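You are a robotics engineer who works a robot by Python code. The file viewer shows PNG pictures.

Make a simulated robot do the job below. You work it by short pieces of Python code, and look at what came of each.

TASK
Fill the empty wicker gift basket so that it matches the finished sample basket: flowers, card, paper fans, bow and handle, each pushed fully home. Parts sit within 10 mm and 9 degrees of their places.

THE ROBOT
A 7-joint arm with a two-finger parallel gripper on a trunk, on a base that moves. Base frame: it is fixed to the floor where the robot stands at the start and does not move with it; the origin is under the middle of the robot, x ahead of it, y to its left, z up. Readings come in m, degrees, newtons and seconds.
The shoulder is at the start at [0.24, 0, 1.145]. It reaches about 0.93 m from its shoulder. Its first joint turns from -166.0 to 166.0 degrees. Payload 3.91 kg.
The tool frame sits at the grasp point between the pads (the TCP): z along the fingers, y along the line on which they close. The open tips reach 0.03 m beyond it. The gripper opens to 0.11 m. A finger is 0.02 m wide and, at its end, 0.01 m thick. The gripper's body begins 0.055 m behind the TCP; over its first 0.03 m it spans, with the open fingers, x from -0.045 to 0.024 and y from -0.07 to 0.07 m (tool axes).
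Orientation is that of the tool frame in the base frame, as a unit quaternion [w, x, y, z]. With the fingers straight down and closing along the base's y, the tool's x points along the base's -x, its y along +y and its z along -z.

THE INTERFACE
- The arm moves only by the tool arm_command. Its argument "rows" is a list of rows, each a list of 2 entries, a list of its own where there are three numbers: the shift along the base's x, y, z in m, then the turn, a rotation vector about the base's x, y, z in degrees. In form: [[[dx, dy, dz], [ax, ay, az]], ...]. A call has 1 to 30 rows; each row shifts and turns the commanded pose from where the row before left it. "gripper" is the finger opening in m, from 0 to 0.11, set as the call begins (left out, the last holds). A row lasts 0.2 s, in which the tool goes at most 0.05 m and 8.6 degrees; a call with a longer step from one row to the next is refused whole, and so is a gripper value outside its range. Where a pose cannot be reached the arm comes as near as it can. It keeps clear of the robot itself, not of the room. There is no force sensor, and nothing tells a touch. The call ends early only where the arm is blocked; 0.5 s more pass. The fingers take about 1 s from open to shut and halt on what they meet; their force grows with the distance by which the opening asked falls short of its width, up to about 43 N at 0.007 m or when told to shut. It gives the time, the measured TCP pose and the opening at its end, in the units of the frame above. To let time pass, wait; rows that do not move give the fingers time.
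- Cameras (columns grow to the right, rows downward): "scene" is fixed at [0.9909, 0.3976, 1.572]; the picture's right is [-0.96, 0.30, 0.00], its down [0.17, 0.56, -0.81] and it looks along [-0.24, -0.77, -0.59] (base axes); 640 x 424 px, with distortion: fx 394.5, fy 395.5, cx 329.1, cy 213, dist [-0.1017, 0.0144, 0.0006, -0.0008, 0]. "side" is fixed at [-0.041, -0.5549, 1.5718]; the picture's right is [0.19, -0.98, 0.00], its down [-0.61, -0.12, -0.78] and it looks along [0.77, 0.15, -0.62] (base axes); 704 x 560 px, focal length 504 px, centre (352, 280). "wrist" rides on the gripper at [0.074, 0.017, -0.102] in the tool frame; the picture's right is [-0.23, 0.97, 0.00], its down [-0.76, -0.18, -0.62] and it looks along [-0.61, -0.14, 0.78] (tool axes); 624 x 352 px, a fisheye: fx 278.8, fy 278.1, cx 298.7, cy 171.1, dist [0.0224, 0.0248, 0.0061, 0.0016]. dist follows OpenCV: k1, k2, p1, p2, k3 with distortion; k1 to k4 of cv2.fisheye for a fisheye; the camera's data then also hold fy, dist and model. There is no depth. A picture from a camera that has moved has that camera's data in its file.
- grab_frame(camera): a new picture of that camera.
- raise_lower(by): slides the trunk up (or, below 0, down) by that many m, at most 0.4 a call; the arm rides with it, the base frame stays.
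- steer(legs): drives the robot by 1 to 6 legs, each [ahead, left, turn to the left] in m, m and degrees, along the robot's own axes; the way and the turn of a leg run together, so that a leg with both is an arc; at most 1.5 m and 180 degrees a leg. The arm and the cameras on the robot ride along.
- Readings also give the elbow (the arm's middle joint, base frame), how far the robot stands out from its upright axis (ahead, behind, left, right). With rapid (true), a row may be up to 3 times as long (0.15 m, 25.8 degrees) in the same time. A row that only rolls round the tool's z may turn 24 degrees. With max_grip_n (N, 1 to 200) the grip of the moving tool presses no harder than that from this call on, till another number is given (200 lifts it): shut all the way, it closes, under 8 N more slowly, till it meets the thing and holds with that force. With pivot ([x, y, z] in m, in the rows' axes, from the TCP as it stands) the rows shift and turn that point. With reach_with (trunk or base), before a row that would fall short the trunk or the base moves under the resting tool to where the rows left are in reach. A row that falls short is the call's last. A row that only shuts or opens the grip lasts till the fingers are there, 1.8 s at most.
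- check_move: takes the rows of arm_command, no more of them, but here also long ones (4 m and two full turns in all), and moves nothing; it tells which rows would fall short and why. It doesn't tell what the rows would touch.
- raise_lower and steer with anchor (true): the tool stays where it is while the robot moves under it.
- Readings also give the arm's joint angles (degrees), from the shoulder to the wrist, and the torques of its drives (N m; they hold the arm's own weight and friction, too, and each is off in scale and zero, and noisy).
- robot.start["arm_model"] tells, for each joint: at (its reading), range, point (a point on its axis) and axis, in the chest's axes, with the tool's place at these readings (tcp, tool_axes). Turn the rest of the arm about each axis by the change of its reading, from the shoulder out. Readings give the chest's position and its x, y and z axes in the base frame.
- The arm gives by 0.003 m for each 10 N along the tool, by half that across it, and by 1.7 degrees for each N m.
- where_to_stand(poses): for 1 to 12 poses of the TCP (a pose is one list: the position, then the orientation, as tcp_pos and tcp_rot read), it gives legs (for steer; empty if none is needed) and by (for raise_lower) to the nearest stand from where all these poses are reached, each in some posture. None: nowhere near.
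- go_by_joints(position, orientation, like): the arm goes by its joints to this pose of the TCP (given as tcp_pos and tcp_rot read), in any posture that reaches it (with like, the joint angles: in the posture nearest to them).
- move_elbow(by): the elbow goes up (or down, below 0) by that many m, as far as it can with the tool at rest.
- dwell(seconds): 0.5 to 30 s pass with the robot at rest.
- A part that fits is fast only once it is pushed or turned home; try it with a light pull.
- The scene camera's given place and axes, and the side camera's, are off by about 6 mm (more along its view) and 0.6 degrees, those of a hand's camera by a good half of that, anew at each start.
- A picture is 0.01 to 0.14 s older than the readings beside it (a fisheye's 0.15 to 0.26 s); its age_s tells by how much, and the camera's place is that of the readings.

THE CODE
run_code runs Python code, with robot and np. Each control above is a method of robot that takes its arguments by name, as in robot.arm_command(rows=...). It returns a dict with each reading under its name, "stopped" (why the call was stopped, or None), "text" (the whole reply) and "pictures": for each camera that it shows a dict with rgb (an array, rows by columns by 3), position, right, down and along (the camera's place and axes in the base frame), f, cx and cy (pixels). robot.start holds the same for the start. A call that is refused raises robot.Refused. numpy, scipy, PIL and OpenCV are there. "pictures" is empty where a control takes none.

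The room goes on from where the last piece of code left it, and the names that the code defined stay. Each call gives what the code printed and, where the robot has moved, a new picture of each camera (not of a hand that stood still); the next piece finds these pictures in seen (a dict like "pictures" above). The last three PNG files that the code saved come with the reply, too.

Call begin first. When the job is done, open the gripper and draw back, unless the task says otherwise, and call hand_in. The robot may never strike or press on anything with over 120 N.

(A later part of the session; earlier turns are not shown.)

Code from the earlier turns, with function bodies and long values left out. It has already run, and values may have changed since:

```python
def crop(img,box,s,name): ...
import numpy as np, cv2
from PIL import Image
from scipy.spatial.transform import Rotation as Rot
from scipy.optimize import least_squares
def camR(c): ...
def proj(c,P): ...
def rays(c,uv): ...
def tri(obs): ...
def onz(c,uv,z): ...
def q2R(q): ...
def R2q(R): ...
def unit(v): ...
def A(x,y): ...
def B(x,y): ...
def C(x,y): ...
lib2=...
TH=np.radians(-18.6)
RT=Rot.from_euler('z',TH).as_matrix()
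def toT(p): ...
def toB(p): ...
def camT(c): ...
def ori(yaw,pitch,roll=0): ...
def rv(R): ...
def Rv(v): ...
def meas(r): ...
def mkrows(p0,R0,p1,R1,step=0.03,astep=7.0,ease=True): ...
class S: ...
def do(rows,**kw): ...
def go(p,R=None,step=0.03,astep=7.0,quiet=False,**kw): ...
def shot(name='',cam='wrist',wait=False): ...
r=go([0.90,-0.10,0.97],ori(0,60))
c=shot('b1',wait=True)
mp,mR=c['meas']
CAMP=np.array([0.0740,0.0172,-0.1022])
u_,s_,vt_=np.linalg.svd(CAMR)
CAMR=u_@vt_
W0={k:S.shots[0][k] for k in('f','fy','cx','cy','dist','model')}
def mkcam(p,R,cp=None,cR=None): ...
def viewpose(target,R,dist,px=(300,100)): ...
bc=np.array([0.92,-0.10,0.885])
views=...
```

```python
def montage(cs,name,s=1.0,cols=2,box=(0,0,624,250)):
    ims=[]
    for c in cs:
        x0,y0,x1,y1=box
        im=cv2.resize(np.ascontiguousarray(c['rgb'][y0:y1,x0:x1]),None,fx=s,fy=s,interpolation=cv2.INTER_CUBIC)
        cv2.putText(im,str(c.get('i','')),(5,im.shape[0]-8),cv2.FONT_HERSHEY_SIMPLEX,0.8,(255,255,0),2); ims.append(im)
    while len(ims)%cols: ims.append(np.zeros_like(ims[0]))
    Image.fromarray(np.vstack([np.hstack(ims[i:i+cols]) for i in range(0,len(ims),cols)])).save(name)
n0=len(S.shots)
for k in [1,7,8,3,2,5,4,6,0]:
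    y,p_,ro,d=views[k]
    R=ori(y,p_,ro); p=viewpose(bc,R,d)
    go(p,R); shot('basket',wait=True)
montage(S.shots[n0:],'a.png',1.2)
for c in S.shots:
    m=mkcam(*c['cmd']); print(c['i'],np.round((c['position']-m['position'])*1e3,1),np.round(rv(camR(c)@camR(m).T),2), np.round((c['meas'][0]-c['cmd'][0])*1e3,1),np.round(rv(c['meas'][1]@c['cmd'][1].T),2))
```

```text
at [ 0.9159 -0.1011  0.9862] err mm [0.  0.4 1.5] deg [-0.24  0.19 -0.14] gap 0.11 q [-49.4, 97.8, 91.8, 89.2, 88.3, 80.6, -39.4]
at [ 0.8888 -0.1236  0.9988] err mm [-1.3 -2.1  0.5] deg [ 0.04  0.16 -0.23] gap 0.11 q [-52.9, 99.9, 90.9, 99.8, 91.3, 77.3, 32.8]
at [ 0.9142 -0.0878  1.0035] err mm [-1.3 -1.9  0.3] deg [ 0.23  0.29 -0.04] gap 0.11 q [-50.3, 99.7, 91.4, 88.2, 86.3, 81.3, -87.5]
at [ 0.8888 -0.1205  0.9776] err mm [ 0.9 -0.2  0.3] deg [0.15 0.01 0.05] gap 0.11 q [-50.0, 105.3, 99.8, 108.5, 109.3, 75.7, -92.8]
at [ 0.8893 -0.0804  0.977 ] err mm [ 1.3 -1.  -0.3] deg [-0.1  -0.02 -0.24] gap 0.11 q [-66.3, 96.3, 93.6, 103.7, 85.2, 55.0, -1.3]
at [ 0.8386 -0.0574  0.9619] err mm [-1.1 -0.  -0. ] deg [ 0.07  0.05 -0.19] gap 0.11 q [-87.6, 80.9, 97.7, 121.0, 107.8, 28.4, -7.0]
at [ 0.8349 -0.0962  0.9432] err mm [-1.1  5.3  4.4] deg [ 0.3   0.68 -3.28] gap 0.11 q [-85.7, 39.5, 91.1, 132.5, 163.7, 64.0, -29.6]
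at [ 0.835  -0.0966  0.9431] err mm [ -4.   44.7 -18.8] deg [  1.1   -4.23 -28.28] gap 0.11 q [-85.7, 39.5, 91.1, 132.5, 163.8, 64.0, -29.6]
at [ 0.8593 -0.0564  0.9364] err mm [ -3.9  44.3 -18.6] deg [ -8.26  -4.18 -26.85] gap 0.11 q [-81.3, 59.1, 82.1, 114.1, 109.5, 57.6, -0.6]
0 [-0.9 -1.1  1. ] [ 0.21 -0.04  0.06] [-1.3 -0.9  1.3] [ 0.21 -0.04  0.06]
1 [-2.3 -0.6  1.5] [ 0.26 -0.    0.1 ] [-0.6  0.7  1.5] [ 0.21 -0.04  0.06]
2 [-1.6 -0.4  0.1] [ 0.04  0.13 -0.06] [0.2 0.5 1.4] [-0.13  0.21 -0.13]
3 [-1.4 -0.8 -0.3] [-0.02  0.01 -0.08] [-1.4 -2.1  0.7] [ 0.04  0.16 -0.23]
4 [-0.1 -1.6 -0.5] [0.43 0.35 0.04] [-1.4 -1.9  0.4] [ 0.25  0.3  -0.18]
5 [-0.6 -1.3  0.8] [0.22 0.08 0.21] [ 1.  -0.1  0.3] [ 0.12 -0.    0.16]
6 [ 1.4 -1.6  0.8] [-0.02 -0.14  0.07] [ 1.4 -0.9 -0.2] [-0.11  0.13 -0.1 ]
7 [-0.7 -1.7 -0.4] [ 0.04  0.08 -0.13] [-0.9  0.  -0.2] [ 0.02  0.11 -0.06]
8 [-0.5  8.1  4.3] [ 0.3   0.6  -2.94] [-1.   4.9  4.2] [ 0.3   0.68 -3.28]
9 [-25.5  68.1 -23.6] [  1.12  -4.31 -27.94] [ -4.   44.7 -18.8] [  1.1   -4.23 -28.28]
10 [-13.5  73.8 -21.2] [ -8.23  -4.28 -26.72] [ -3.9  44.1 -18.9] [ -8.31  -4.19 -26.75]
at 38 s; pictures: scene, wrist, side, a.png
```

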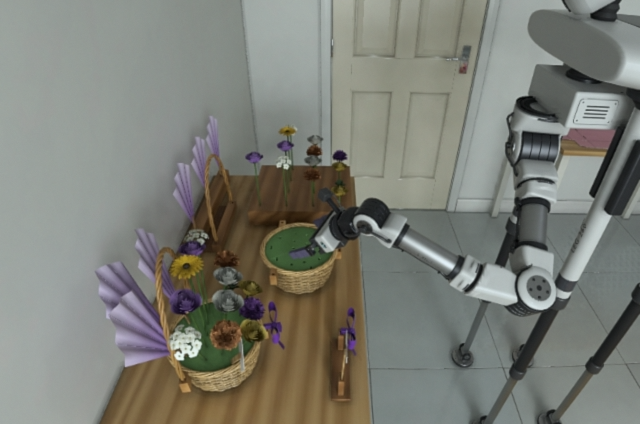

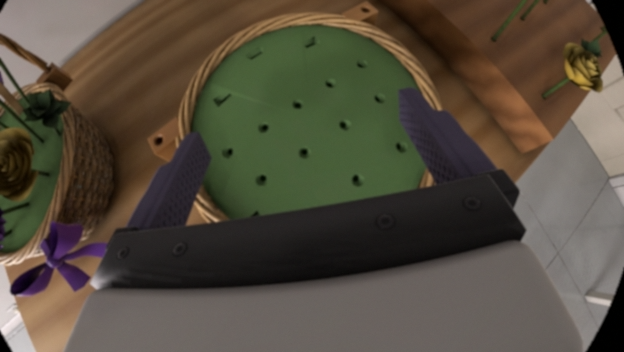

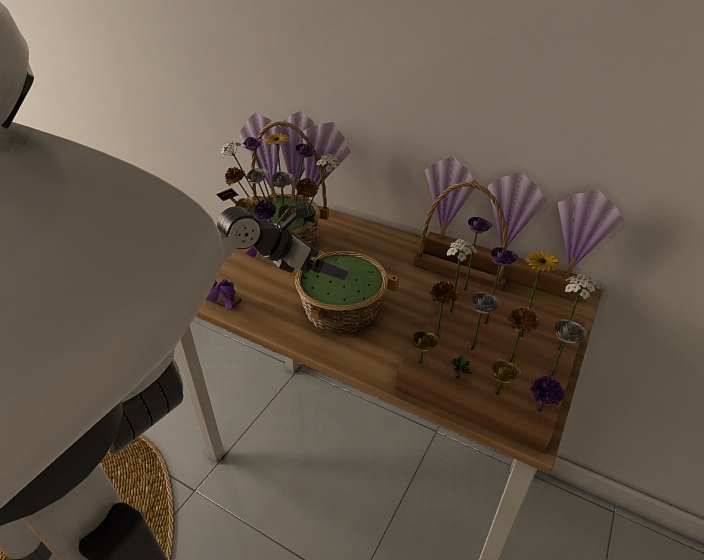

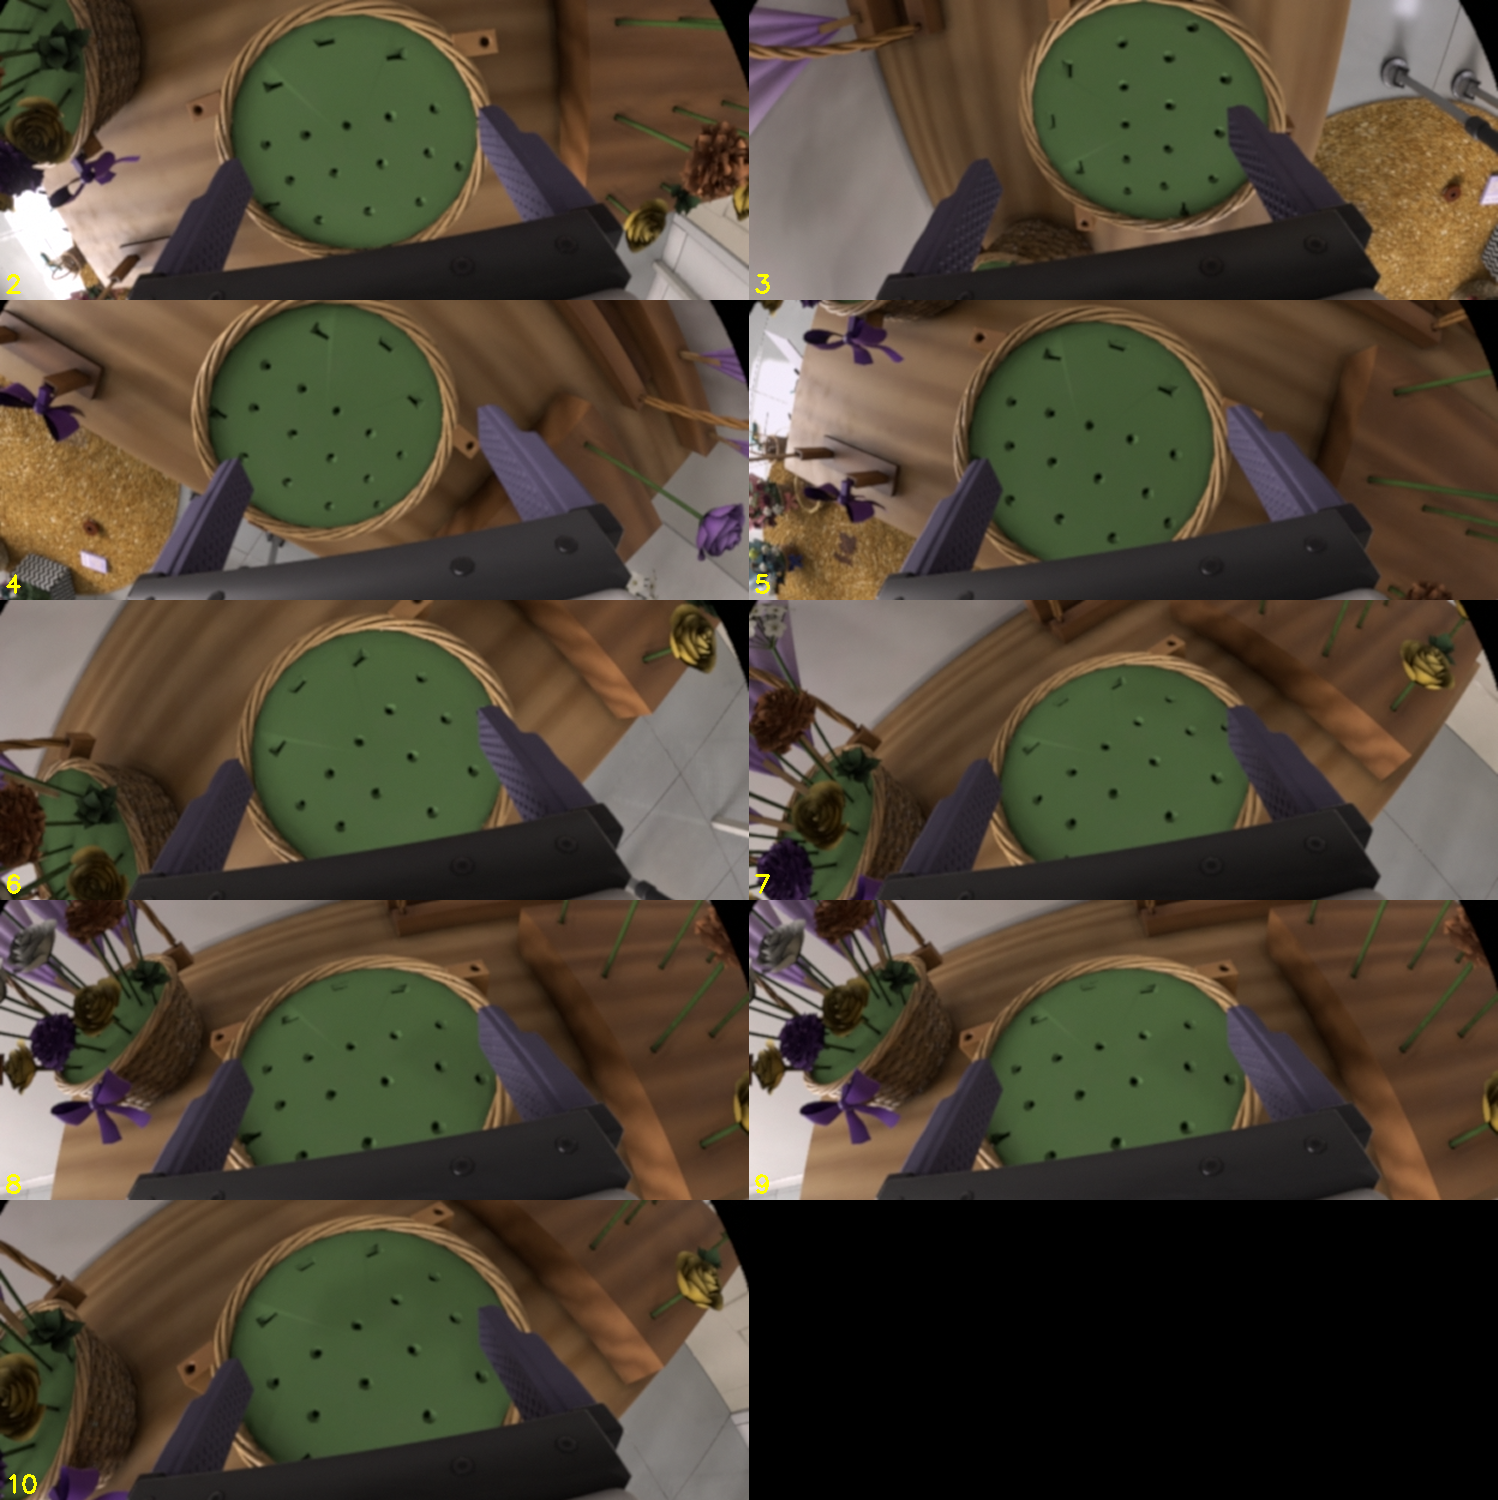

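```python
S.p,S.R=meas(S.last)
print(S.last['text'])
o=robot.check_move(rows=mkrows(S.p,S.R,S.p+[0,0,0.1],S.R)); print({k:v for k,v in o.items() if k!='pictures'})
o=robot.check_move(rows=mkrows(S.p,S.R,[0.839,-0.1413,0.9619],ori(25,30))); print({k:v for k,v in o.items() if k!='pictures'})
lib3=r'''
AM=robot.start['arm_model']; AQ=np.array(AM['at']); APT=np.array(AM['point']); AAX=np.array(AM['axis']); AAX=AAX/np.linalg.norm(AAX,axis=1)[:,None]
ARG=np.array(AM['range']); ATCP=np.array(AM['tcp']); ATR=np.array(AM['tool_axes']).T
u_,s_,vt_=np.linalg.svd(ATR); ATR=u_@vt_
def rodr(a,t):
    K=np.array([[0,-a[2],a[1]],[a[2],0,-a[0]],[-a[1],a[0],0]]); return np.eye(3)+np.sin(t)*K+(1-np.cos(t))*K@K
def fk(q,chest=None,full=False):
    if chest is None: R=np.eye(3); t=np.zeros(3)
    else: t,R=chest[0].copy(),chest[1].copy()
    pts=[]; axs=[]
    for i in range(7):
        pts.append(R@APT[i]+t); axs.append(R@AAX[i])
        Ri=rodr(AAX[i],np.radians(q[i]-AQ[i])); t=t+R@(APT[i]-Ri@APT[i]); R=R@Ri
    if full: return R@ATCP+t,R@ATR,np.array(pts),np.array(axs)
    return R@ATCP+t,R@ATR
def chest_of(rd): return toT(rd['chest position']), RT.T@np.array(rd['chest axes']).T
'''
open('lib3.py','w').write(lib3); exec(lib3)
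for c in S.shots:
    p,R=fk(c['rd']['joint angles'],chest_of(c['rd'])); print(c['i'],np.round((p-c['meas'][0])*1e3,1),np.round(rv(R@c['meas'][1].T),2),c['rd']['chest position'],c['rd']['chest axes'][0])
print(fk(np.zeros(7),full=True))
```

```text
time_s: 37.7
tcp_pos: [0.7963, -0.3277, 0.9361]
tcp_rot: [0.218, 0.84, -0.326, 0.374]
finger_gap: 0.11
joint angles: [-81.3, 59.1, 82.1, 114.1, 109.5, 57.6, -0.7]
joint torques: [-0.76, 13.37, -6.92, 2.9, -0.17, -0.81, -0.02]
elbow: [0.4268, 0.0145, 0.9641]
trunk travel left (down, up): [-0.66, 0.022]
robot x, y, heading: [0.027, -0.1755, -17.8]
stands out: [0.835, 0.34, 0.38, 0.34]
chest position: [0.1605, -0.2175, 1.1456]
chest axes: [[0.9517, -0.3072, 0.0], [0.3072, 0.9517, 0.0], [0.0, 0.0, 1.0]]
{'stopped': None, 'text': 'every row is in reach', 'every row is in reach': ''}
{'stopped': None, 'text': 'every row is in reach', 'every row is in reach': ''}
0 [ 0.  -0.6  0.2] [-0.06  0.09 -0.08] [0.1615, -0.2179, 1.1444] [0.9517, -0.3072, 0.0]
1 [-1.3 -0.4  0. ] [-0.11  0.03  0.05] [0.1605, -0.2174, 1.1461] [0.9517, -0.3072, 0.0]
2 [-1.2 -1.5  0.1] [-0.02 -0.05  0.08] [0.1605, -0.2175, 1.1461] [0.9517, -0.3072, 0.0]
3 [-0.3  0.6  0.2] [0.05 0.02 0.19] [0.1605, -0.2175, 1.1461] [0.9517, -0.3072, 0.0]
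4 [ 0.8  0.3 -0.8] [-0.05  0.    0.21] [0.1605, -0.2174, 1.1459] [0.9517, -0.3072, 0.0]
5 [-0.9 -1.   1.1] [-0.02  0.    0.03] [0.1605, -0.2174, 1.1459] [0.9517, -0.3072, 0.0]
6 [-1.6 -0.5  1.3] [ 0.01 -0.07  0.02] [0.1605, -0.2174, 1.1459] [0.9517, -0.3072, 0.0]
7 [ 0.3 -1.7  0.4] [ 0.07  0.   -0.17] [0.1605, -0.2175, 1.1459] [0.9517, -0.3072, 0.0]
8 [ 0.3 -1.1 -0.3] [ 0.01 -0.03  0.16] [0.1605, -0.2175, 1.1456] [0.9517, -0.3072, 0.0]
9 [ 0.3 -0.7 -0.2] [ 0.11 -0.03  0.16] [0.1605, -0.2175, 1.1456] [0.9517, -0.3072, 0.0]
10 [ 0.7 -1.3  0.1] [ 0.01 -0.01 -0.09] [0.1605, -0.2175, 1.1456] [0.9517, -0.3072, 0.0]
(array([ 0.0999, -0.0001, -0.925 ]), array([[-1.    , -0.0001,  0.    ],
       [-0.0001,  1.    , -0.0001],
       [-0.    , -0.0001, -1.    ]]), array([[ 0.1   ,  0.    ,  0.1   ],
       [ 0.1   ,  0.    ,  0.    ],
       [ 0.1   ,  0.    , -0.108 ],
       [ 0.1353,  0.0001, -0.36  ],
       [ 0.1   ,  0.    , -0.4752],
       [ 0.1   ,  0.0001, -0.72  ],
       [ 0.1   , -0.    , -0.79  ]]), array([[ 0.    ,  0.    , -1.    ],
       [ 0.    , -1.    ,  0.    ],
       [ 0.0001,  0.    , -1.    ],
       [ 0.    , -1.    , -0.    ],
       [ 0.0001,  0.    , -1.    ],
       [ 0.0001, -1.    ,  0.    ],
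       [ 0.    , -0.0001, -1.    ]]))
at 38 s; pictures: scene, wrist, side
```

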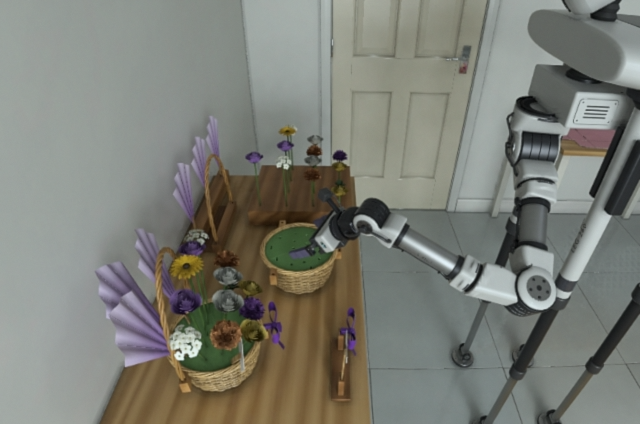

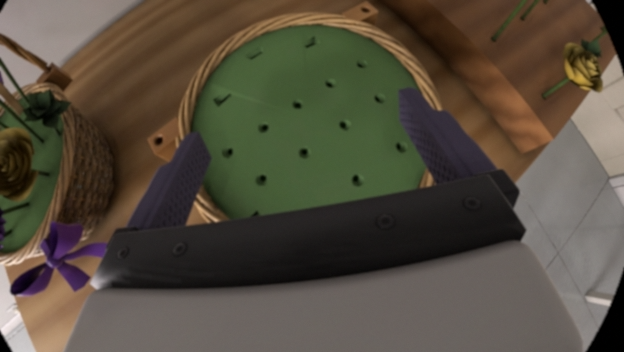

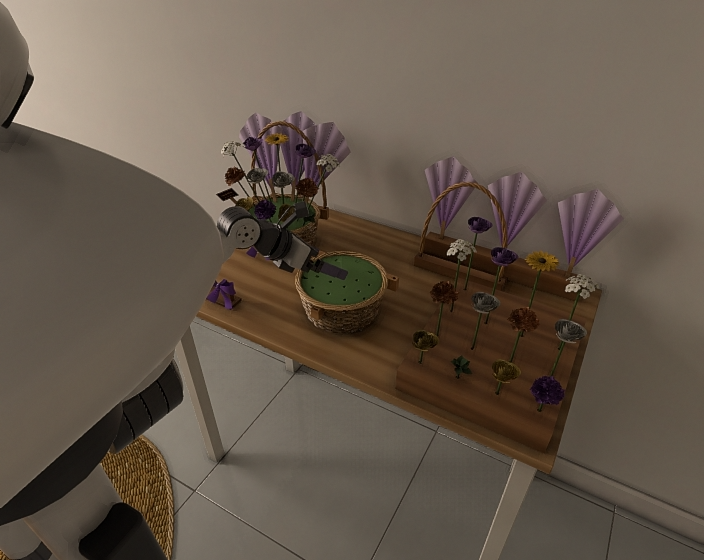

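```python
def go(p,R=None,step=0.03,astep=7.0,quiet=False,tol=0.005,**kw):
    R=S.R if R is None else R; p=np.array(p,float)
    rows=mkrows(S.p,S.R,p,R,step,astep)
    ck=robot.check_move(rows=rows if len(rows)<=30 else mkrows(S.p,S.R,p,R,np.linalg.norm(p-S.p)/25+1e-6,np.linalg.norm(rv(R@S.R.T))/25+1e-6))
    if 'every row is in reach' not in ck['text']:
        print('CHECK:',ck['text']); raise RuntimeError('not reachable')
    out=do(rows,**kw); mp,mR=meas(out)
    S.log.append((p,R,{k:v for k,v in out.items() if k!='pictures'}))
    S.p,S.R=p,R
    e=mp-p; ea=rv(mR@R.T)
    if not quiet: print('at',mp,'err',np.round(e*1e3,1),np.round(ea,2),'gap',out['finger_gap'],'q',out['joint angles'],'elb',np.round(toT(out['elbow']),2))
    if out['stopped'] or np.linalg.norm(e)>tol or np.linalg.norm(ea)>2.0: 
        print(out['text']); S.p,S.R=mp,mR; raise RuntimeError('stopped or off')
    return out
def elbow(by):
    S.last=robot.move_elbow(by=by); print('elbow',toT(S.last['elbow']),S.last['joint angles'],np.round((meas(S.last)[0]-S.p)*1e3,1))
go(S.p+[-0.02,0,0.13])
elbow(0.15)
go([0.82,-0.02,1.10],ori(0,30))
n0=len(S.shots)
shot('s',wait=True)
go([0.84,0.06,1.08],ori(25,12)); shot('s',wait=True)
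go([0.84,0.18,1.08],ori(0,10)); shot('s',wait=True)
montage(S.shots[n0:],'a.png',2,cols=1)
```

```text
at [ 0.8402 -0.0567  1.064 ] err [ 0.9 -0.1 -2.1] [0. 0. 0.] gap 0.11 q [-78.9, 70.1, 69.3, 118.7, 99.3, 65.7, -9.4] elb [0.42 0.18 1.04]
elbow [0.3877 0.2016 1.1726] [-84.4, 94.4, 84.4, 118.6, 84.6, 41.4, -10.5] [ 1.6  0.  -1.9]
at [ 0.8197 -0.0205  1.0995] err [-0.3 -0.5 -0.5] [ 0.31 -0.4   0.01] gap 0.11 q [-88.8, 96.1, 82.1, 133.1, 130.2, 52.6, -61.3] elb [0.36 0.2  1.19]
CHECK: would fall short: row 5, 6 (row 5: joint 5 at its end (1 is at the shoulder); short by 0.009 m and 4.0 degrees; another posture of the arm reaches the last pose; with reach_with the robot looks for a place from which the rows are in reach)
Traceback (most recent call last):
  File "code10", line 23, in <module>
    go([0.84,0.06,1.08],ori(25,12)); shot('s',wait=True)
    ~~^^^^^^^^^^^^^^^^^^^^^^^^^^^^^
  File "code10", line 7, in go
    print('CHECK:',ck['text']); raise RuntimeError('not reachable')
                                ^^^^^^^^^^^^^^^^^^^^^^^^^^^^^^^^^^^
RuntimeError: not reachable
at 43 s; pictures: scene, wrist, side
```

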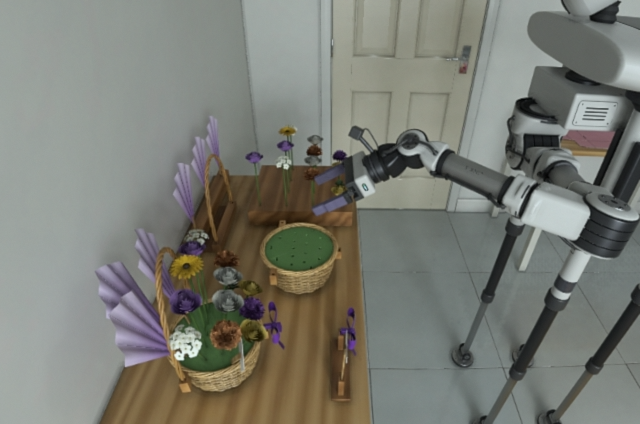

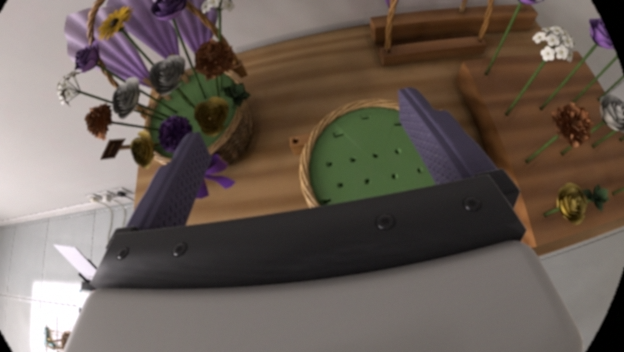

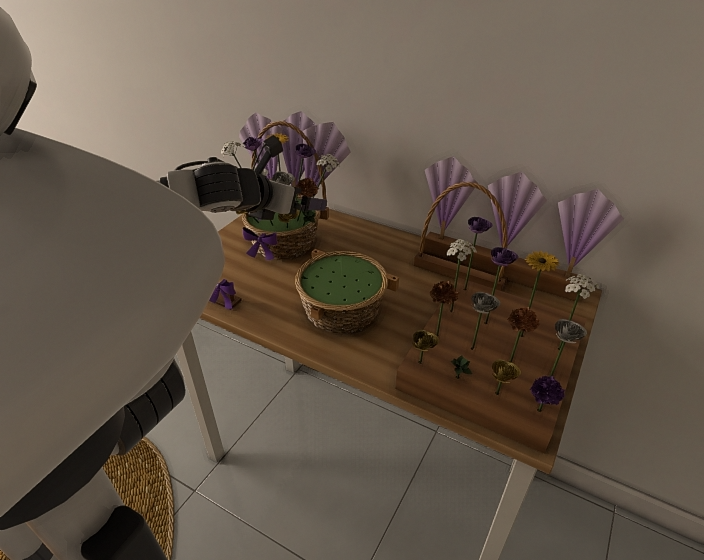

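```python
lib4=r'''
def ik(p,R,chest,q0,ez=None,iters=60):
    q=np.array(q0,float)
    for it in range(iters):
        pp,RR,pts,axs=fk(q,chest,True)
        e=np.concatenate([p-pp,0.3*Rot.from_matrix(R@RR.T).as_rotvec()])
        J=np.vstack([np.cross(axs,pp-pts).T,0.3*axs.T])
        if ez is not None:
            Je=np.cross(axs,pts[3]-pts)[:,2]*(np.arange(7)<3)
            J=np.vstack([J,0.5*Je]); e=np.append(e,0.5*(ez-pts[3][2]))
        if np.linalg.norm(e)<1e-5: break
        dq=J.T@np.linalg.solve(J@J.T+1e-4*np.eye(len(e)),e)
        m=np.abs(dq).max(); dq*=min(1,0.3/m)
        q+=np.degrees(dq)
    marg=np.minimum(q-ARG[:,0],ARG[:,1]-q).min()
    return q,np.linalg.norm(e),marg,pts
'''
open('lib4.py','w').write(lib4); exec(lib4)
ch=chest_of(S.last); print(ch)
tests=[([0.84,0.06,1.08],ori(25,12)),([0.84,0.18,1.08],ori(0,10)),([0.93,-0.1,1.02],ori(0,20)),([0.85,-0.1,0.92],ori(0,20)),([0.85,-0.1,0.92],ori(0,30,25)),([0.85,-0.1,0.92],ori(0,30,-25)),([0.78,-0.32,0.87],ori(0,25)),([0.78,-0.58,0.87],ori(0,25)),([0.95,-0.58,1.0],ori(0,25)),([0.95,-0.32,1.0],ori(0,25))]
for du,dz in [(0,0),(0,-0.15),(-0.07,-0.15),(0,-0.25)]:
    print(du,dz)
    c2=(ch[0]+[du,0,dz],ch[1])
    for p,R in tests:
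        q,e,m,pts=ik(np.array(p),R,c2,[-70,95,85,110,100,60,-40],ez=c2[0][2]+0.06); print('  ',np.round(q),round(e,4),round(m))
```

```text
(array([ 0.2218, -0.1545,  1.1413]), array([[ 1.    , -0.0124,  0.    ],
       [ 0.0124,  1.    ,  0.    ],
       [ 0.    ,  0.    ,  1.    ]]))
0 0
   [-85. 100.  98. 131. 170.  68. -99.] 0.0 -6
   [-100.  101.  101.  112.  199.   10. -116.] 0.0 -35
   [-64. 101. 105. 120. 166.  50. -97.] 0.0 -2
   [ -63.  103.  125.  129.  189.   59. -119.] 0.0 -25
   [-65. 102. 118. 129. 171.  53. -80.] 0.0 -7
   [ -65.  102.  118.  129.  171.   53. -130.] 0.0 -7
   [ -18.  103.  133.  130.  166.   90. -136.] 0.0 -2
   [  24.  103.  134.   95.  137.   84. -136.] 0.0 13
   [  12.  102.  116.   74.  140.   72. -105.] 0.0 22
   [ -30.  101.  107.  109.  154.   69. -102.] 0.0 10
0 -0.15
   [-85.  98.  71. 127. 146.  72. -76.] 0.0 18
   [-101.   98.   77.  109.  103.   21.  -25.] 0.0 26
   [-67.  99.  80. 118. 140.  57. -70.] 0.0 24
   [-75. 100.  94. 135. 159.  57. -89.] 0.0 5
   [-75.  99.  89. 132. 140.  59. -52.] 0.0 15
   [ -75.   99.   89.  132.  140.   59. -102.] 0.0 15
   [ -35.  101.  101.  138.  154.   94. -109.] 0.0 9
   [   9.  101.  104.  102.  143.   99. -112.] 0.0 16
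   [  8.  99.  88.  73. 146.  83. -81.] 0.0 18
   [-33.  99.  82. 108. 142.  78. -79.] 0.0 22
-0.07 -0.15
   [-75.  98.  75. 115. 149.  70. -74.] 0.0 15
   [-90.  99.  79.  98. 105.  21. -26.] 0.0 25
   [-58.  99.  82. 104. 139.  52. -66.] 0.0 25
   [-67. 100.  96. 122. 157.  52. -88.] 0.0 7
   [-66. 100.  91. 119. 139.  54. -49.] 0.0 24
   [-66. 100.  91. 119. 139.  54. -99.] 0.0 24
   [ -35.  101.  101.  127.  154.   84. -104.] 0.0 10
   [   8.  101.  106.   93.  143.   89. -108.] 0.0 21
   [ 13. 100.  91.  54. 143.  71. -75.] 0.0 21
   [-28.  99.  85.  93. 142.  69. -74.] 0.0 22
0 -0.25
   [-78.  96.  56. 119. 137.  80. -61.] 0.0 27
   [-95.  97.  62. 101.  93.  37. -15.] 0.0 27
   [-62.  97.  64. 111. 128.  67. -55.] 0.0 27
   [-76.  98.  76. 133. 139.  62. -73.] 0.0 14
   [-73.  98.  71. 128. 124.  68. -39.] 0.0 19
   [-73.  98.  71. 128. 124.  68. -89.] 0.0 19
   [-38.  99.  81. 138. 142.  99. -94.] 0.0 9
   [  7.  99.  88. 101. 144. 106. -98.] 0.0 9
   [ 13.  98.  69.  65. 154.  89. -65.] 0.0 10
   [-29.  97.  67. 101. 139.  86. -65.] 0.0 25
at 43 s; pictures: none, as the robot has not moved
```

```python
S.last=robot.steer(legs=[[-0.07,0,0]],anchor=True); print(S.last['text'])
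S.last=robot.raise_lower(by=-0.22,anchor=True); print(S.last['text'])
print(meas(S.last)[0]-S.p)
S.p,S.R=meas(S.last)
```

```text
time_s: 45.4
tcp_pos: [0.7699, -0.2809, 1.0994]
tcp_rot: [0.079, 0.853, -0.141, 0.497]
finger_gap: 0.11
joint angles: [-79.0, 95.4, 84.6, 121.1, 131.0, 50.9, -59.0]
joint torques: [-0.16, 14.95, -7.87, -2.01, 0.7, -0.48, -0.02]
elbow: [0.3926, 0.0715, 1.1841]
trunk travel left (down, up): [-0.661, 0.021]
robot x, y, heading: [-0.0376, -0.1492, -17.7]
stands out: [0.842, 0.34, 0.414, 0.34]
chest position: [0.0942, -0.1948, 1.1463]
chest axes: [[0.9517, -0.3072, 0.0002], [0.3072, 0.9517, 0.0], [-0.0002, 0.0001, 1.0]]
time_s: 49.4
tcp_pos: [0.77, -0.2808, 1.0997]
tcp_rot: [0.079, 0.853, -0.141, 0.497]
finger_gap: 0.11
joint angles: [-77.1, 112.7, 64.4, 105.0, 98.1, 58.3, -42.3]
joint torques: [-0.54, 14.42, -7.36, -3.94, 0.59, -0.76, -0.08]
elbow: [0.3817, 0.0385, 1.0812]
trunk travel left (down, up): [-0.441, 0.241]
robot x, y, heading: [-0.0377, -0.1492, -17.7]
stands out: [0.842, 0.34, 0.386, 0.34]
chest position: [0.0946, -0.195, 0.9289]
chest axes: [[0.9517, -0.3072, 0.0], [0.3072, 0.9517, 0.0], [0.0, 0.0, 1.0]]
[-0.0007 -0.0005 -0.0003]
at 49 s; pictures: scene, wrist, side
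```

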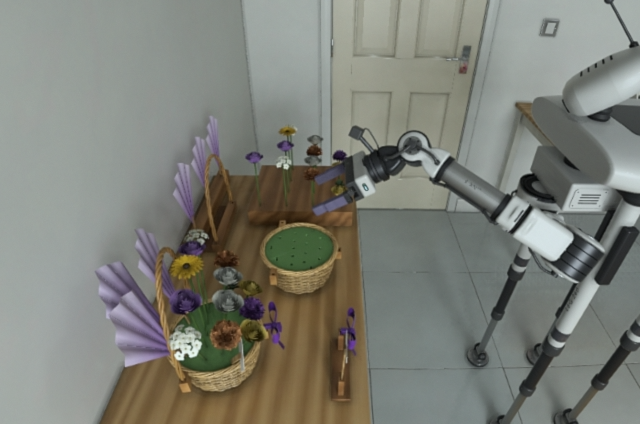

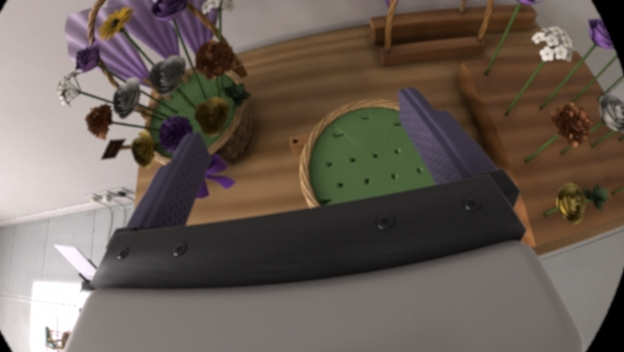

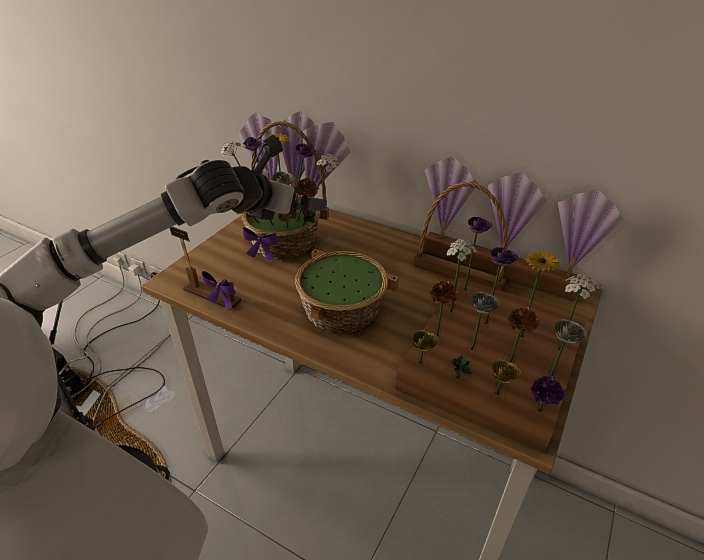

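```python
n0=len(S.shots)
def snap(name,allc=False):
    c=shot(name,wait=True)
    if allc: shot(name,'scene'); shot(name,'side')
    return c
cs=[]
go([0.85,0.06,1.07],ori(25,10)); cs.append(snap('s'))
go([0.85,0.17,1.07],ori(0,5)); cs.append(snap('s'))
go([0.86,0.27,1.08],ori(-20,10)); cs.append(snap('s'))
montage(cs,'a.png',2,cols=1)
```

```text
at [0.8516 0.058  1.0683] err [ 1.6 -2.  -1.7] [ 0.18  0.16 -0.07] gap 0.11 q [-74.6, 106.4, 73.9, 110.0, 143.6, 65.8, -75.3] elb [0.37 0.17 1.04]
at [0.85   0.1723 1.0684] err [ 0.   2.3 -1.6] [-0.02  0.17  0.04] gap 0.11 q [-89.2, 109.5, 83.7, 95.5, 109.1, 11.8, -39.3] elb [0.29 0.18 1.05]
at [0.8589 0.2682 1.0778] err [-1.1 -1.8 -2.2] [ 0.18  0.22 -0.13] gap 0.11 q [-72.3, 91.9, 56.8, 54.3, 55.5, 56.3, 46.7] elb [0.39 0.18 0.96]
at 57 s; pictures: scene, wrist, side, a.png
```

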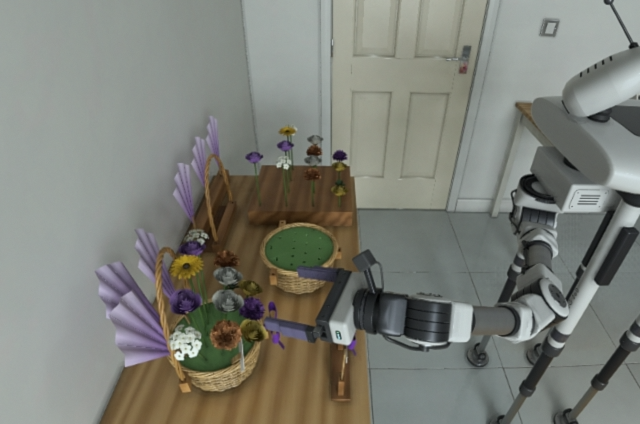

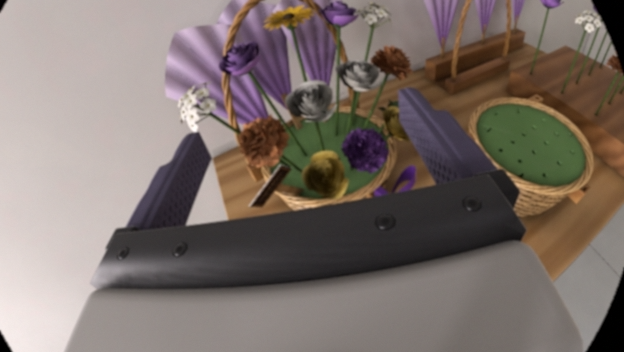

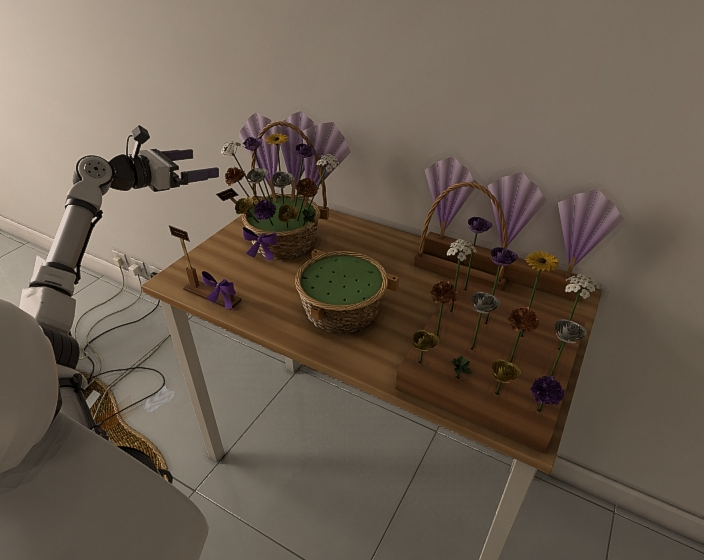

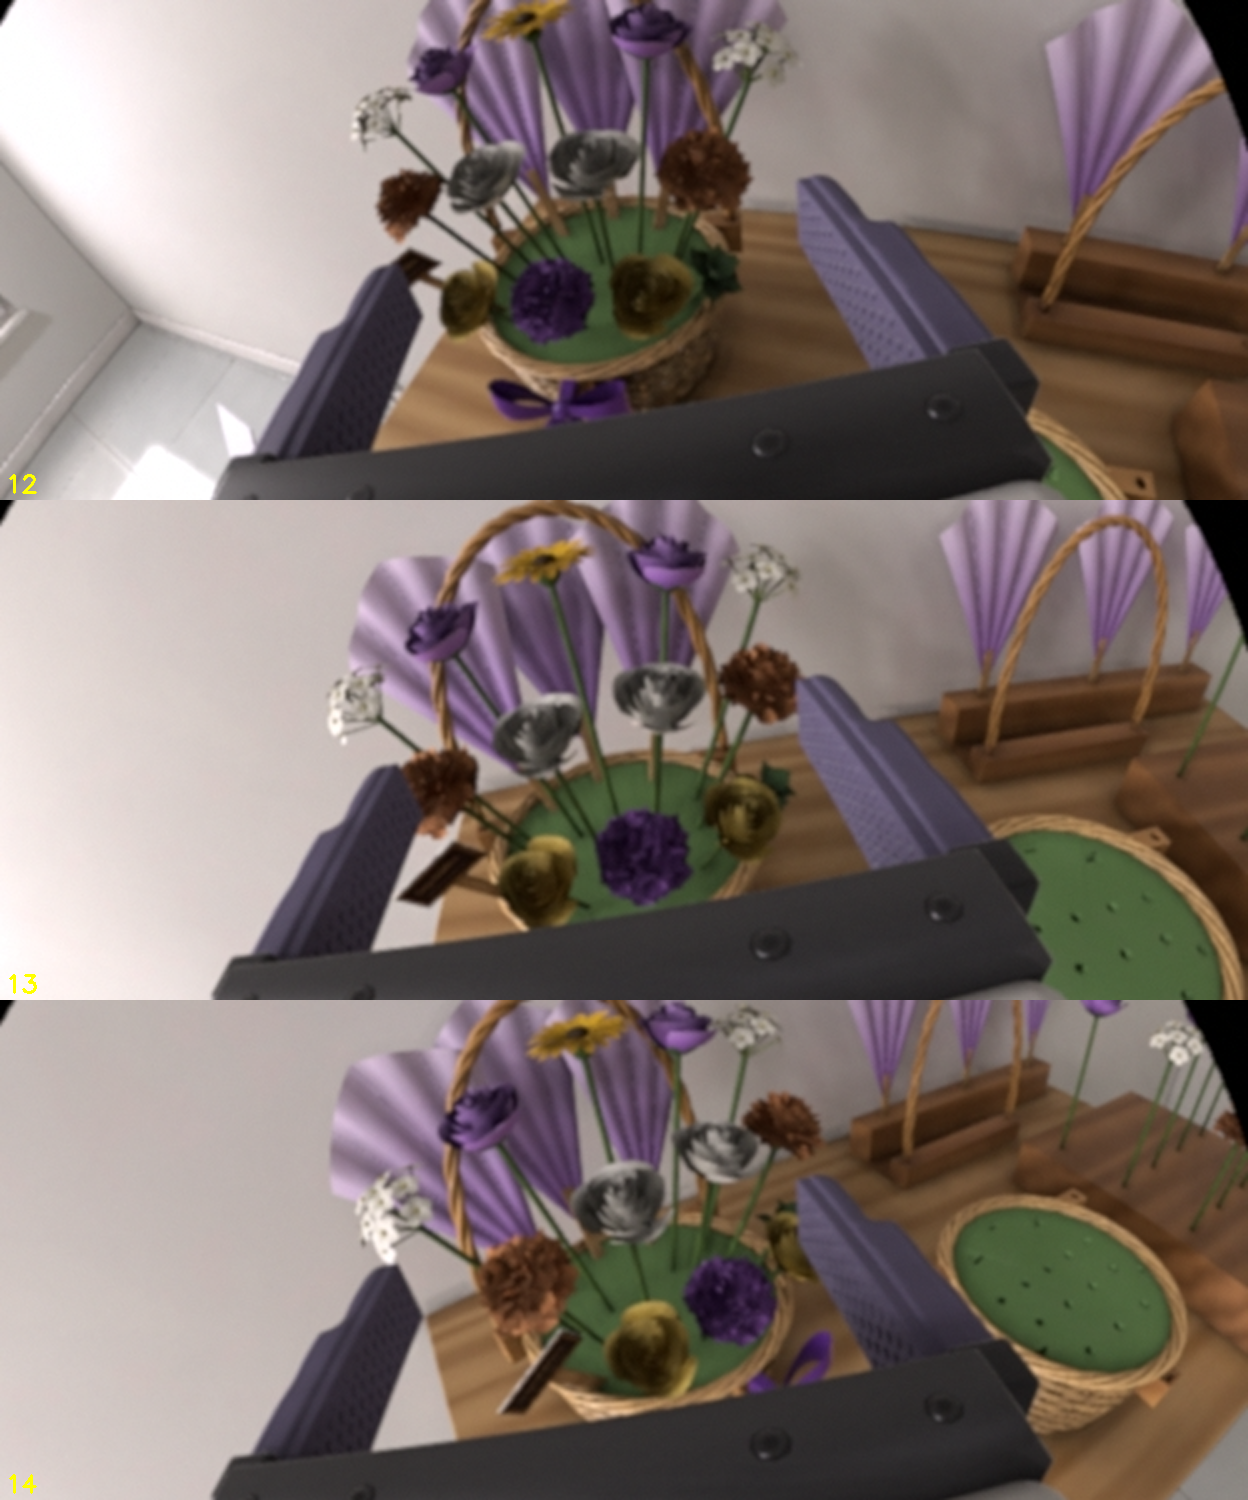

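```python
go([0.82,0.10,1.10],ori(0,25))
from scipy import ndimage as ndi
hp={'T1':(265,145),'T2':(305,134),'T3':(346,125),'T4':(389,116),'T5':(433,108),'M1':(290,180),'M2':(333,172),'M3':(381,163),'M4':(428,152),'F1':(318,219),'F2':(369,211),'F3':(419,202),'F4':(458,166)}
c=S.shots[2]
H={k:onz(c,[(v[0]/1.2,v[1]/1.2)],0.882)[0] for k,v in hp.items()}
# mask of the gripper in the wrist picture (fingers open)
GM=np.zeros((352,624),np.uint8)
cv2.fillPoly(GM,[np.array([(0,352),(60,352),(92,285),(108,232),(125,226),(158,168),(172,158),(186,132),(201,130),(213,156),(188,222),(433,184),(398,122),(397,88),(415,86),(436,108),(450,110),(497,168),(505,168),(520,190),(527,235),(590,352)],np.int32)],1)
GM=cv2.dilate(GM,np.ones((5,5),np.uint8))
def blob(c,uv,rad=6,search=5):
    g=c['rgb'][:,:,1].astype(float); x,y=int(round(uv[0])),int(round(uv[1]))
    m=rad+search+3
    if x<m or y<m or x>g.shape[1]-m-1 or y>g.shape[0]-m-1: return None
    gs=ndi.gaussian_filter(g[y-m:y+m+1,x-m:x+m+1],1.2)
    sub=gs[m-search:m+search+1,m-search:m+search+1]; j,i=np.unravel_index(sub.argmin(),sub.shape); j+=m-search;i+=m-search
    if c['cam']=='wrist' and GM[y-m+j-4:y-m+j+5,x-m+i-4:x-m+i+5].any(): return None
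    w=g[y-m+j-rad:y-m+j+rad+1,x-m+i-rad:x-m+i+rad+1]; bg=np.median(w); mn=gs[j,i]
    if mn>0.75*bg: return None
    ww=np.clip((bg+mn)/2-w,0,None); lab,n=ndi.label(ww>0); ww=ww*(lab==lab[rad,rad])
    if ww.sum()<=0: return None
    cy,cx=ndi.center_of_mass(ww); return np.array([x-m+i-rad+cx,y-m+j-rad+cy])
obs=[]
for i in range(0,12):
    c=S.shots[i]
    for k,p in H.items():
        b=blob(c,proj(c,p)[0],search=6)
        if b is not None: obs.append((i,k,b))
    print(i,sum(o[0]==i for o in obs),end='; ')
def tcp_est(c):
    # fuse the TCP reading, the camera place and the arm model
    p1,R1=c['meas']; R2=camR(c)@CAMR.T; p2=c['position']-R2@CAMP
    R=Rot.from_matrix([R1,R2]).mean().as_matrix()
    return (p1+p2)/2,R
def BA(obs,pts,shots_idx,fixcal=None,sig=0.3):
    keys=list(pts); ki={k:j for j,k in enumerate(keys)}; si={i:j for j,i in enumerate(shots_idx)}
    pri=[tcp_est(S.shots[i]) for i in shots_idx]
    by={i:[o for o in obs if o[0]==i] for i in shots_idx}
    x0=np.concatenate([np.zeros(6),np.zeros(6*len(si)),np.concatenate([pts[k] for k in keys])*1e3])
    def unpack(x):
        cp=CAMP+x[:3]*1e-3; cR=Rv(x[3:6])@CAMR; d=x[6:6+6*len(si)].reshape(-1,6); X=x[6+6*len(si):].reshape(-1,3)*1e-3
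        return cp,cR,d,X
    def f(x):
        cp,cR,d,X=unpack(x); r=[x[:3]/3,x[3:6]/0.35,(d[:,:3]/0.55).ravel(),(d[:,3:]/0.1).ravel()]
        for i in shots_idx:
            j=si[i]; cam=mkcam(pri[j][0]+d[j,:3]*1e-3,Rv(d[j,3:])@pri[j][1],cp,cR)
            if by[i]: r.append(((proj(cam,X[[ki[o[1]] for o in by[i]]])-np.array([o[2] for o in by[i]]))/sig).ravel())
        return np.concatenate(r)
    res=least_squares(f,x0,loss='soft_l1',f_scale=2)
    cp,cR,d,X=unpack(res.x); cov=np.linalg.inv(res.jac.T@res.jac)
    return res,cp,cR,d,dict(zip(keys,X)),np.sqrt(np.diag(cov))
res,cp,cR,d,H2,sd_=BA(obs,H,list(range(12)))
print(); print(res.x[:6],sd_[:6]); print(np.round(d,2)); print('rms px',np.sqrt(np.mean(res.fun[6+72:]**2))*0.3)
for k in H2: print(k,H2[k])
```

```text
at [0.8208 0.1003 1.0986] err [ 0.8  0.3 -1.4] [-0.2  -0.03 -0.36] gap 0.11 q [-81.7, 101.6, 60.7, 97.3, 97.0, 55.9, -23.7] elb [0.33 0.19 1.01]
0 13; 1 10; 2 13; 3 13; 4 10; 5 12; 6 11; 7 0; 8 0; 9 0; 10 0; 11 7; 
[-4.5676  0.1649 -2.777  -0.0884  0.3882 -0.0282] [0.8974 0.7537 1.3824 0.1766 0.1757 0.2471]
[[-0.76  0.12 -0.02  0.02  0.1   0.04]
 [ 0.09 -0.05 -0.3  -0.01 -0.01 -0.  ]
 [ 0.15  0.31 -0.25  0.03 -0.03  0.04]
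 [ 0.4  -0.03 -0.11 -0.03 -0.01 -0.08]
 [ 0.46 -0.09 -0.27  0.01 -0.04  0.1 ]
 [-0.16 -0.21  0.61 -0.    0.01 -0.06]
 [-0.48 -0.21  0.42 -0.02  0.03 -0.02]
 [ 0.    0.   -0.   -0.    0.   -0.  ]
 [ 0.   -0.    0.   -0.    0.   -0.  ]
 [ 0.    0.    0.   -0.    0.   -0.  ]
 [ 0.    0.    0.    0.   -0.   -0.  ]
 [ 0.18  0.17 -0.    0.03 -0.02 -0.  ]]
rms px 0.09139221608205302
T1 [ 0.91   -0.0265  0.8703]
T2 [ 0.91   -0.058   0.8695]
T3 [ 0.91   -0.0881  0.8697]
T4 [ 0.91   -0.1181  0.8697]
T5 [ 0.9098 -0.1497  0.8702]
M1 [ 0.8786 -0.0355  0.87  ]
M2 [ 0.8772 -0.0703  0.8697]
M3 [ 0.8771 -0.1054  0.8697]
M4 [ 0.8782 -0.1406  0.8702]
F1 [ 0.8397 -0.047   0.8705]
F2 [ 0.8397 -0.0877  0.8703]
F3 [ 0.8395 -0.1285  0.8709]
F4 [ 0.8632 -0.1623  0.8707]
at 59 s; pictures: scene, wrist, side
```

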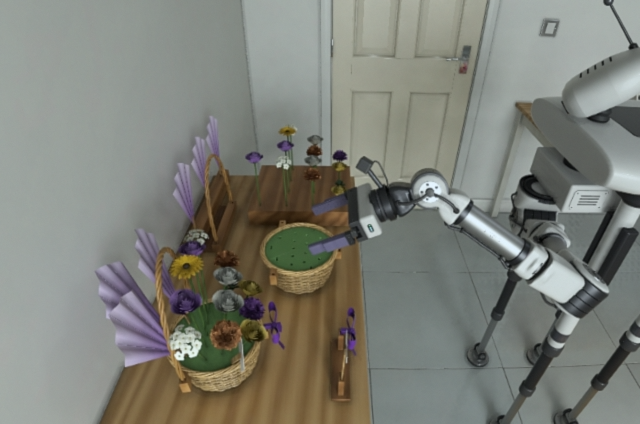

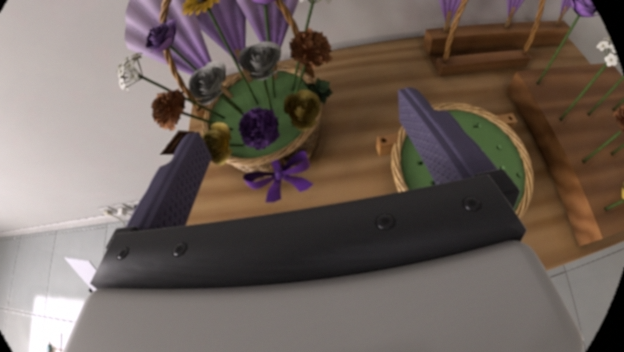

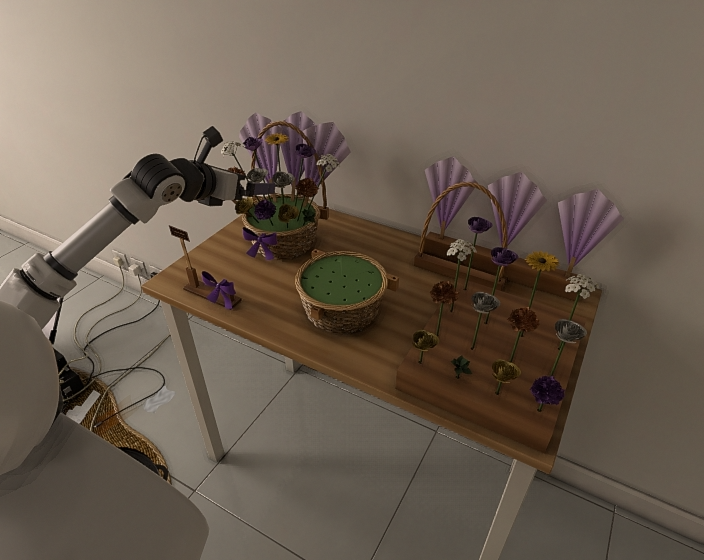

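```python
H=H2; CAL=[cp,cR]
def ccam(i,d=None):
    c=S.shots[i] if isinstance(i,int) else i
    if 'ref' in c: m=mkcam(*c['ref'],*CAL)
    else: m=mkcam(*tcp_est(c),*CAL)
    m['rgb']=c['rgb']; m['cam']='wrist'; m['i']=c['i']; return m
def detect(idx,pts,search=4):
    obs=[]
    for i in idx:
        c=ccam(i)
        for k,p in pts.items():
            if np.linalg.norm(p-c['position'])>0.36: continue
            b=blob(c,proj(c,p)[0],search=search)
            if b is not None: obs.append((i,k,b))
        print(i,sum(o[0]==i for o in obs),end='; ')
    print(); return obs
idx=[0,1,2,3,4,5,6,7,8,10,11]
obs=detect(idx,H)
res,cp,cR,d,H2,sd_=BA(obs,H,idx,sig=0.15)
print(res.x[:6],sd_[:6]); print(np.round(d,2)); print('rms px',np.sqrt(np.mean(res.fun[6+6*len(idx):]**2))*0.15)
for k in H2: print(k,H2[k])
H=H2; CAL=[cp,cR]
for j,i in enumerate(idx):
    p,R=tcp_est(S.shots[i]); S.shots[i]['ref']=(p+d[j,:3]*1e-3,Rv(d[j,3:])@R)
# overlay of the finger corners
c=mkcam(np.zeros(3),np.eye(3),*CAL); im=cv2.resize(S.shots[12]['rgb'],None,fx=3,fy=3,interpolation=cv2.INTER_CUBIC)
im=(255*(im/255.)**0.6).astype(np.uint8)
for sy in(-1,1):
  for sx in (-1,1):
    for yy in (0.055,0.065):
      L=np.array([[sx*0.01,sy*yy,z] for z in np.linspace(-0.05,0.03,17)]); uv=(proj(c,L)+.5)*3-.5
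      for a in uv: cv2.circle(im,(int(a[0]),int(a[1])),1,(255,0,0) if yy<0.06 else (0,255,0),-1)
Image.fromarray(im[200:800,280:1650]).save('a.png')
```

```text
0 5; 1 10; 2 13; 3 13; 4 12; 5 12; 6 11; 7 11; 8 10; 10 11; 11 1; 
[-4.1345 -0.6825 -1.3442 -0.2828  0.3157 -0.0346] [0.759  0.5712 1.3726 0.1247 0.1259 0.1745]
[[-0.81  0.27  0.03  0.04  0.09  0.03]
 [-0.14 -0.17 -0.91 -0.02 -0.    0.02]
 [ 0.29  0.24 -0.61  0.05 -0.13  0.05]
 [ 0.45  0.07  0.02 -0.14 -0.01 -0.1 ]
 [ 0.68 -0.01 -0.39  0.03 -0.11  0.13]
 [-0.23 -0.7   0.41 -0.04  0.01 -0.07]
 [-0.67  0.2   0.02 -0.01  0.03 -0.02]
 [ 0.29 -0.18  0.86  0.04  0.01 -0.05]
 [-0.05 -0.3  -0.13 -0.11  0.07  0.01]
 [ 0.39  0.1   0.9   0.13  0.    0.  ]
 [-0.31  0.39 -0.1   0.05  0.04  0.01]]
rms px 0.09991708075116089
T1 [ 0.9106 -0.0263  0.8679]
T2 [ 0.9107 -0.0578  0.8675]
T3 [ 0.9107 -0.088   0.8677]
T4 [ 0.9106 -0.1181  0.8677]
T5 [ 0.9104 -0.1498  0.8681]
M1 [ 0.8793 -0.0354  0.868 ]
M2 [ 0.8778 -0.0701  0.8674]
M3 [ 0.8776 -0.1053  0.8676]
M4 [ 0.8786 -0.1406  0.868 ]
F1 [ 0.8402 -0.0466  0.8682]
F2 [ 0.8403 -0.0875  0.8683]
F3 [ 0.8397 -0.1284  0.8681]
F4 [ 0.8636 -0.1624  0.8683]
at 59 s; pictures: a.png
```

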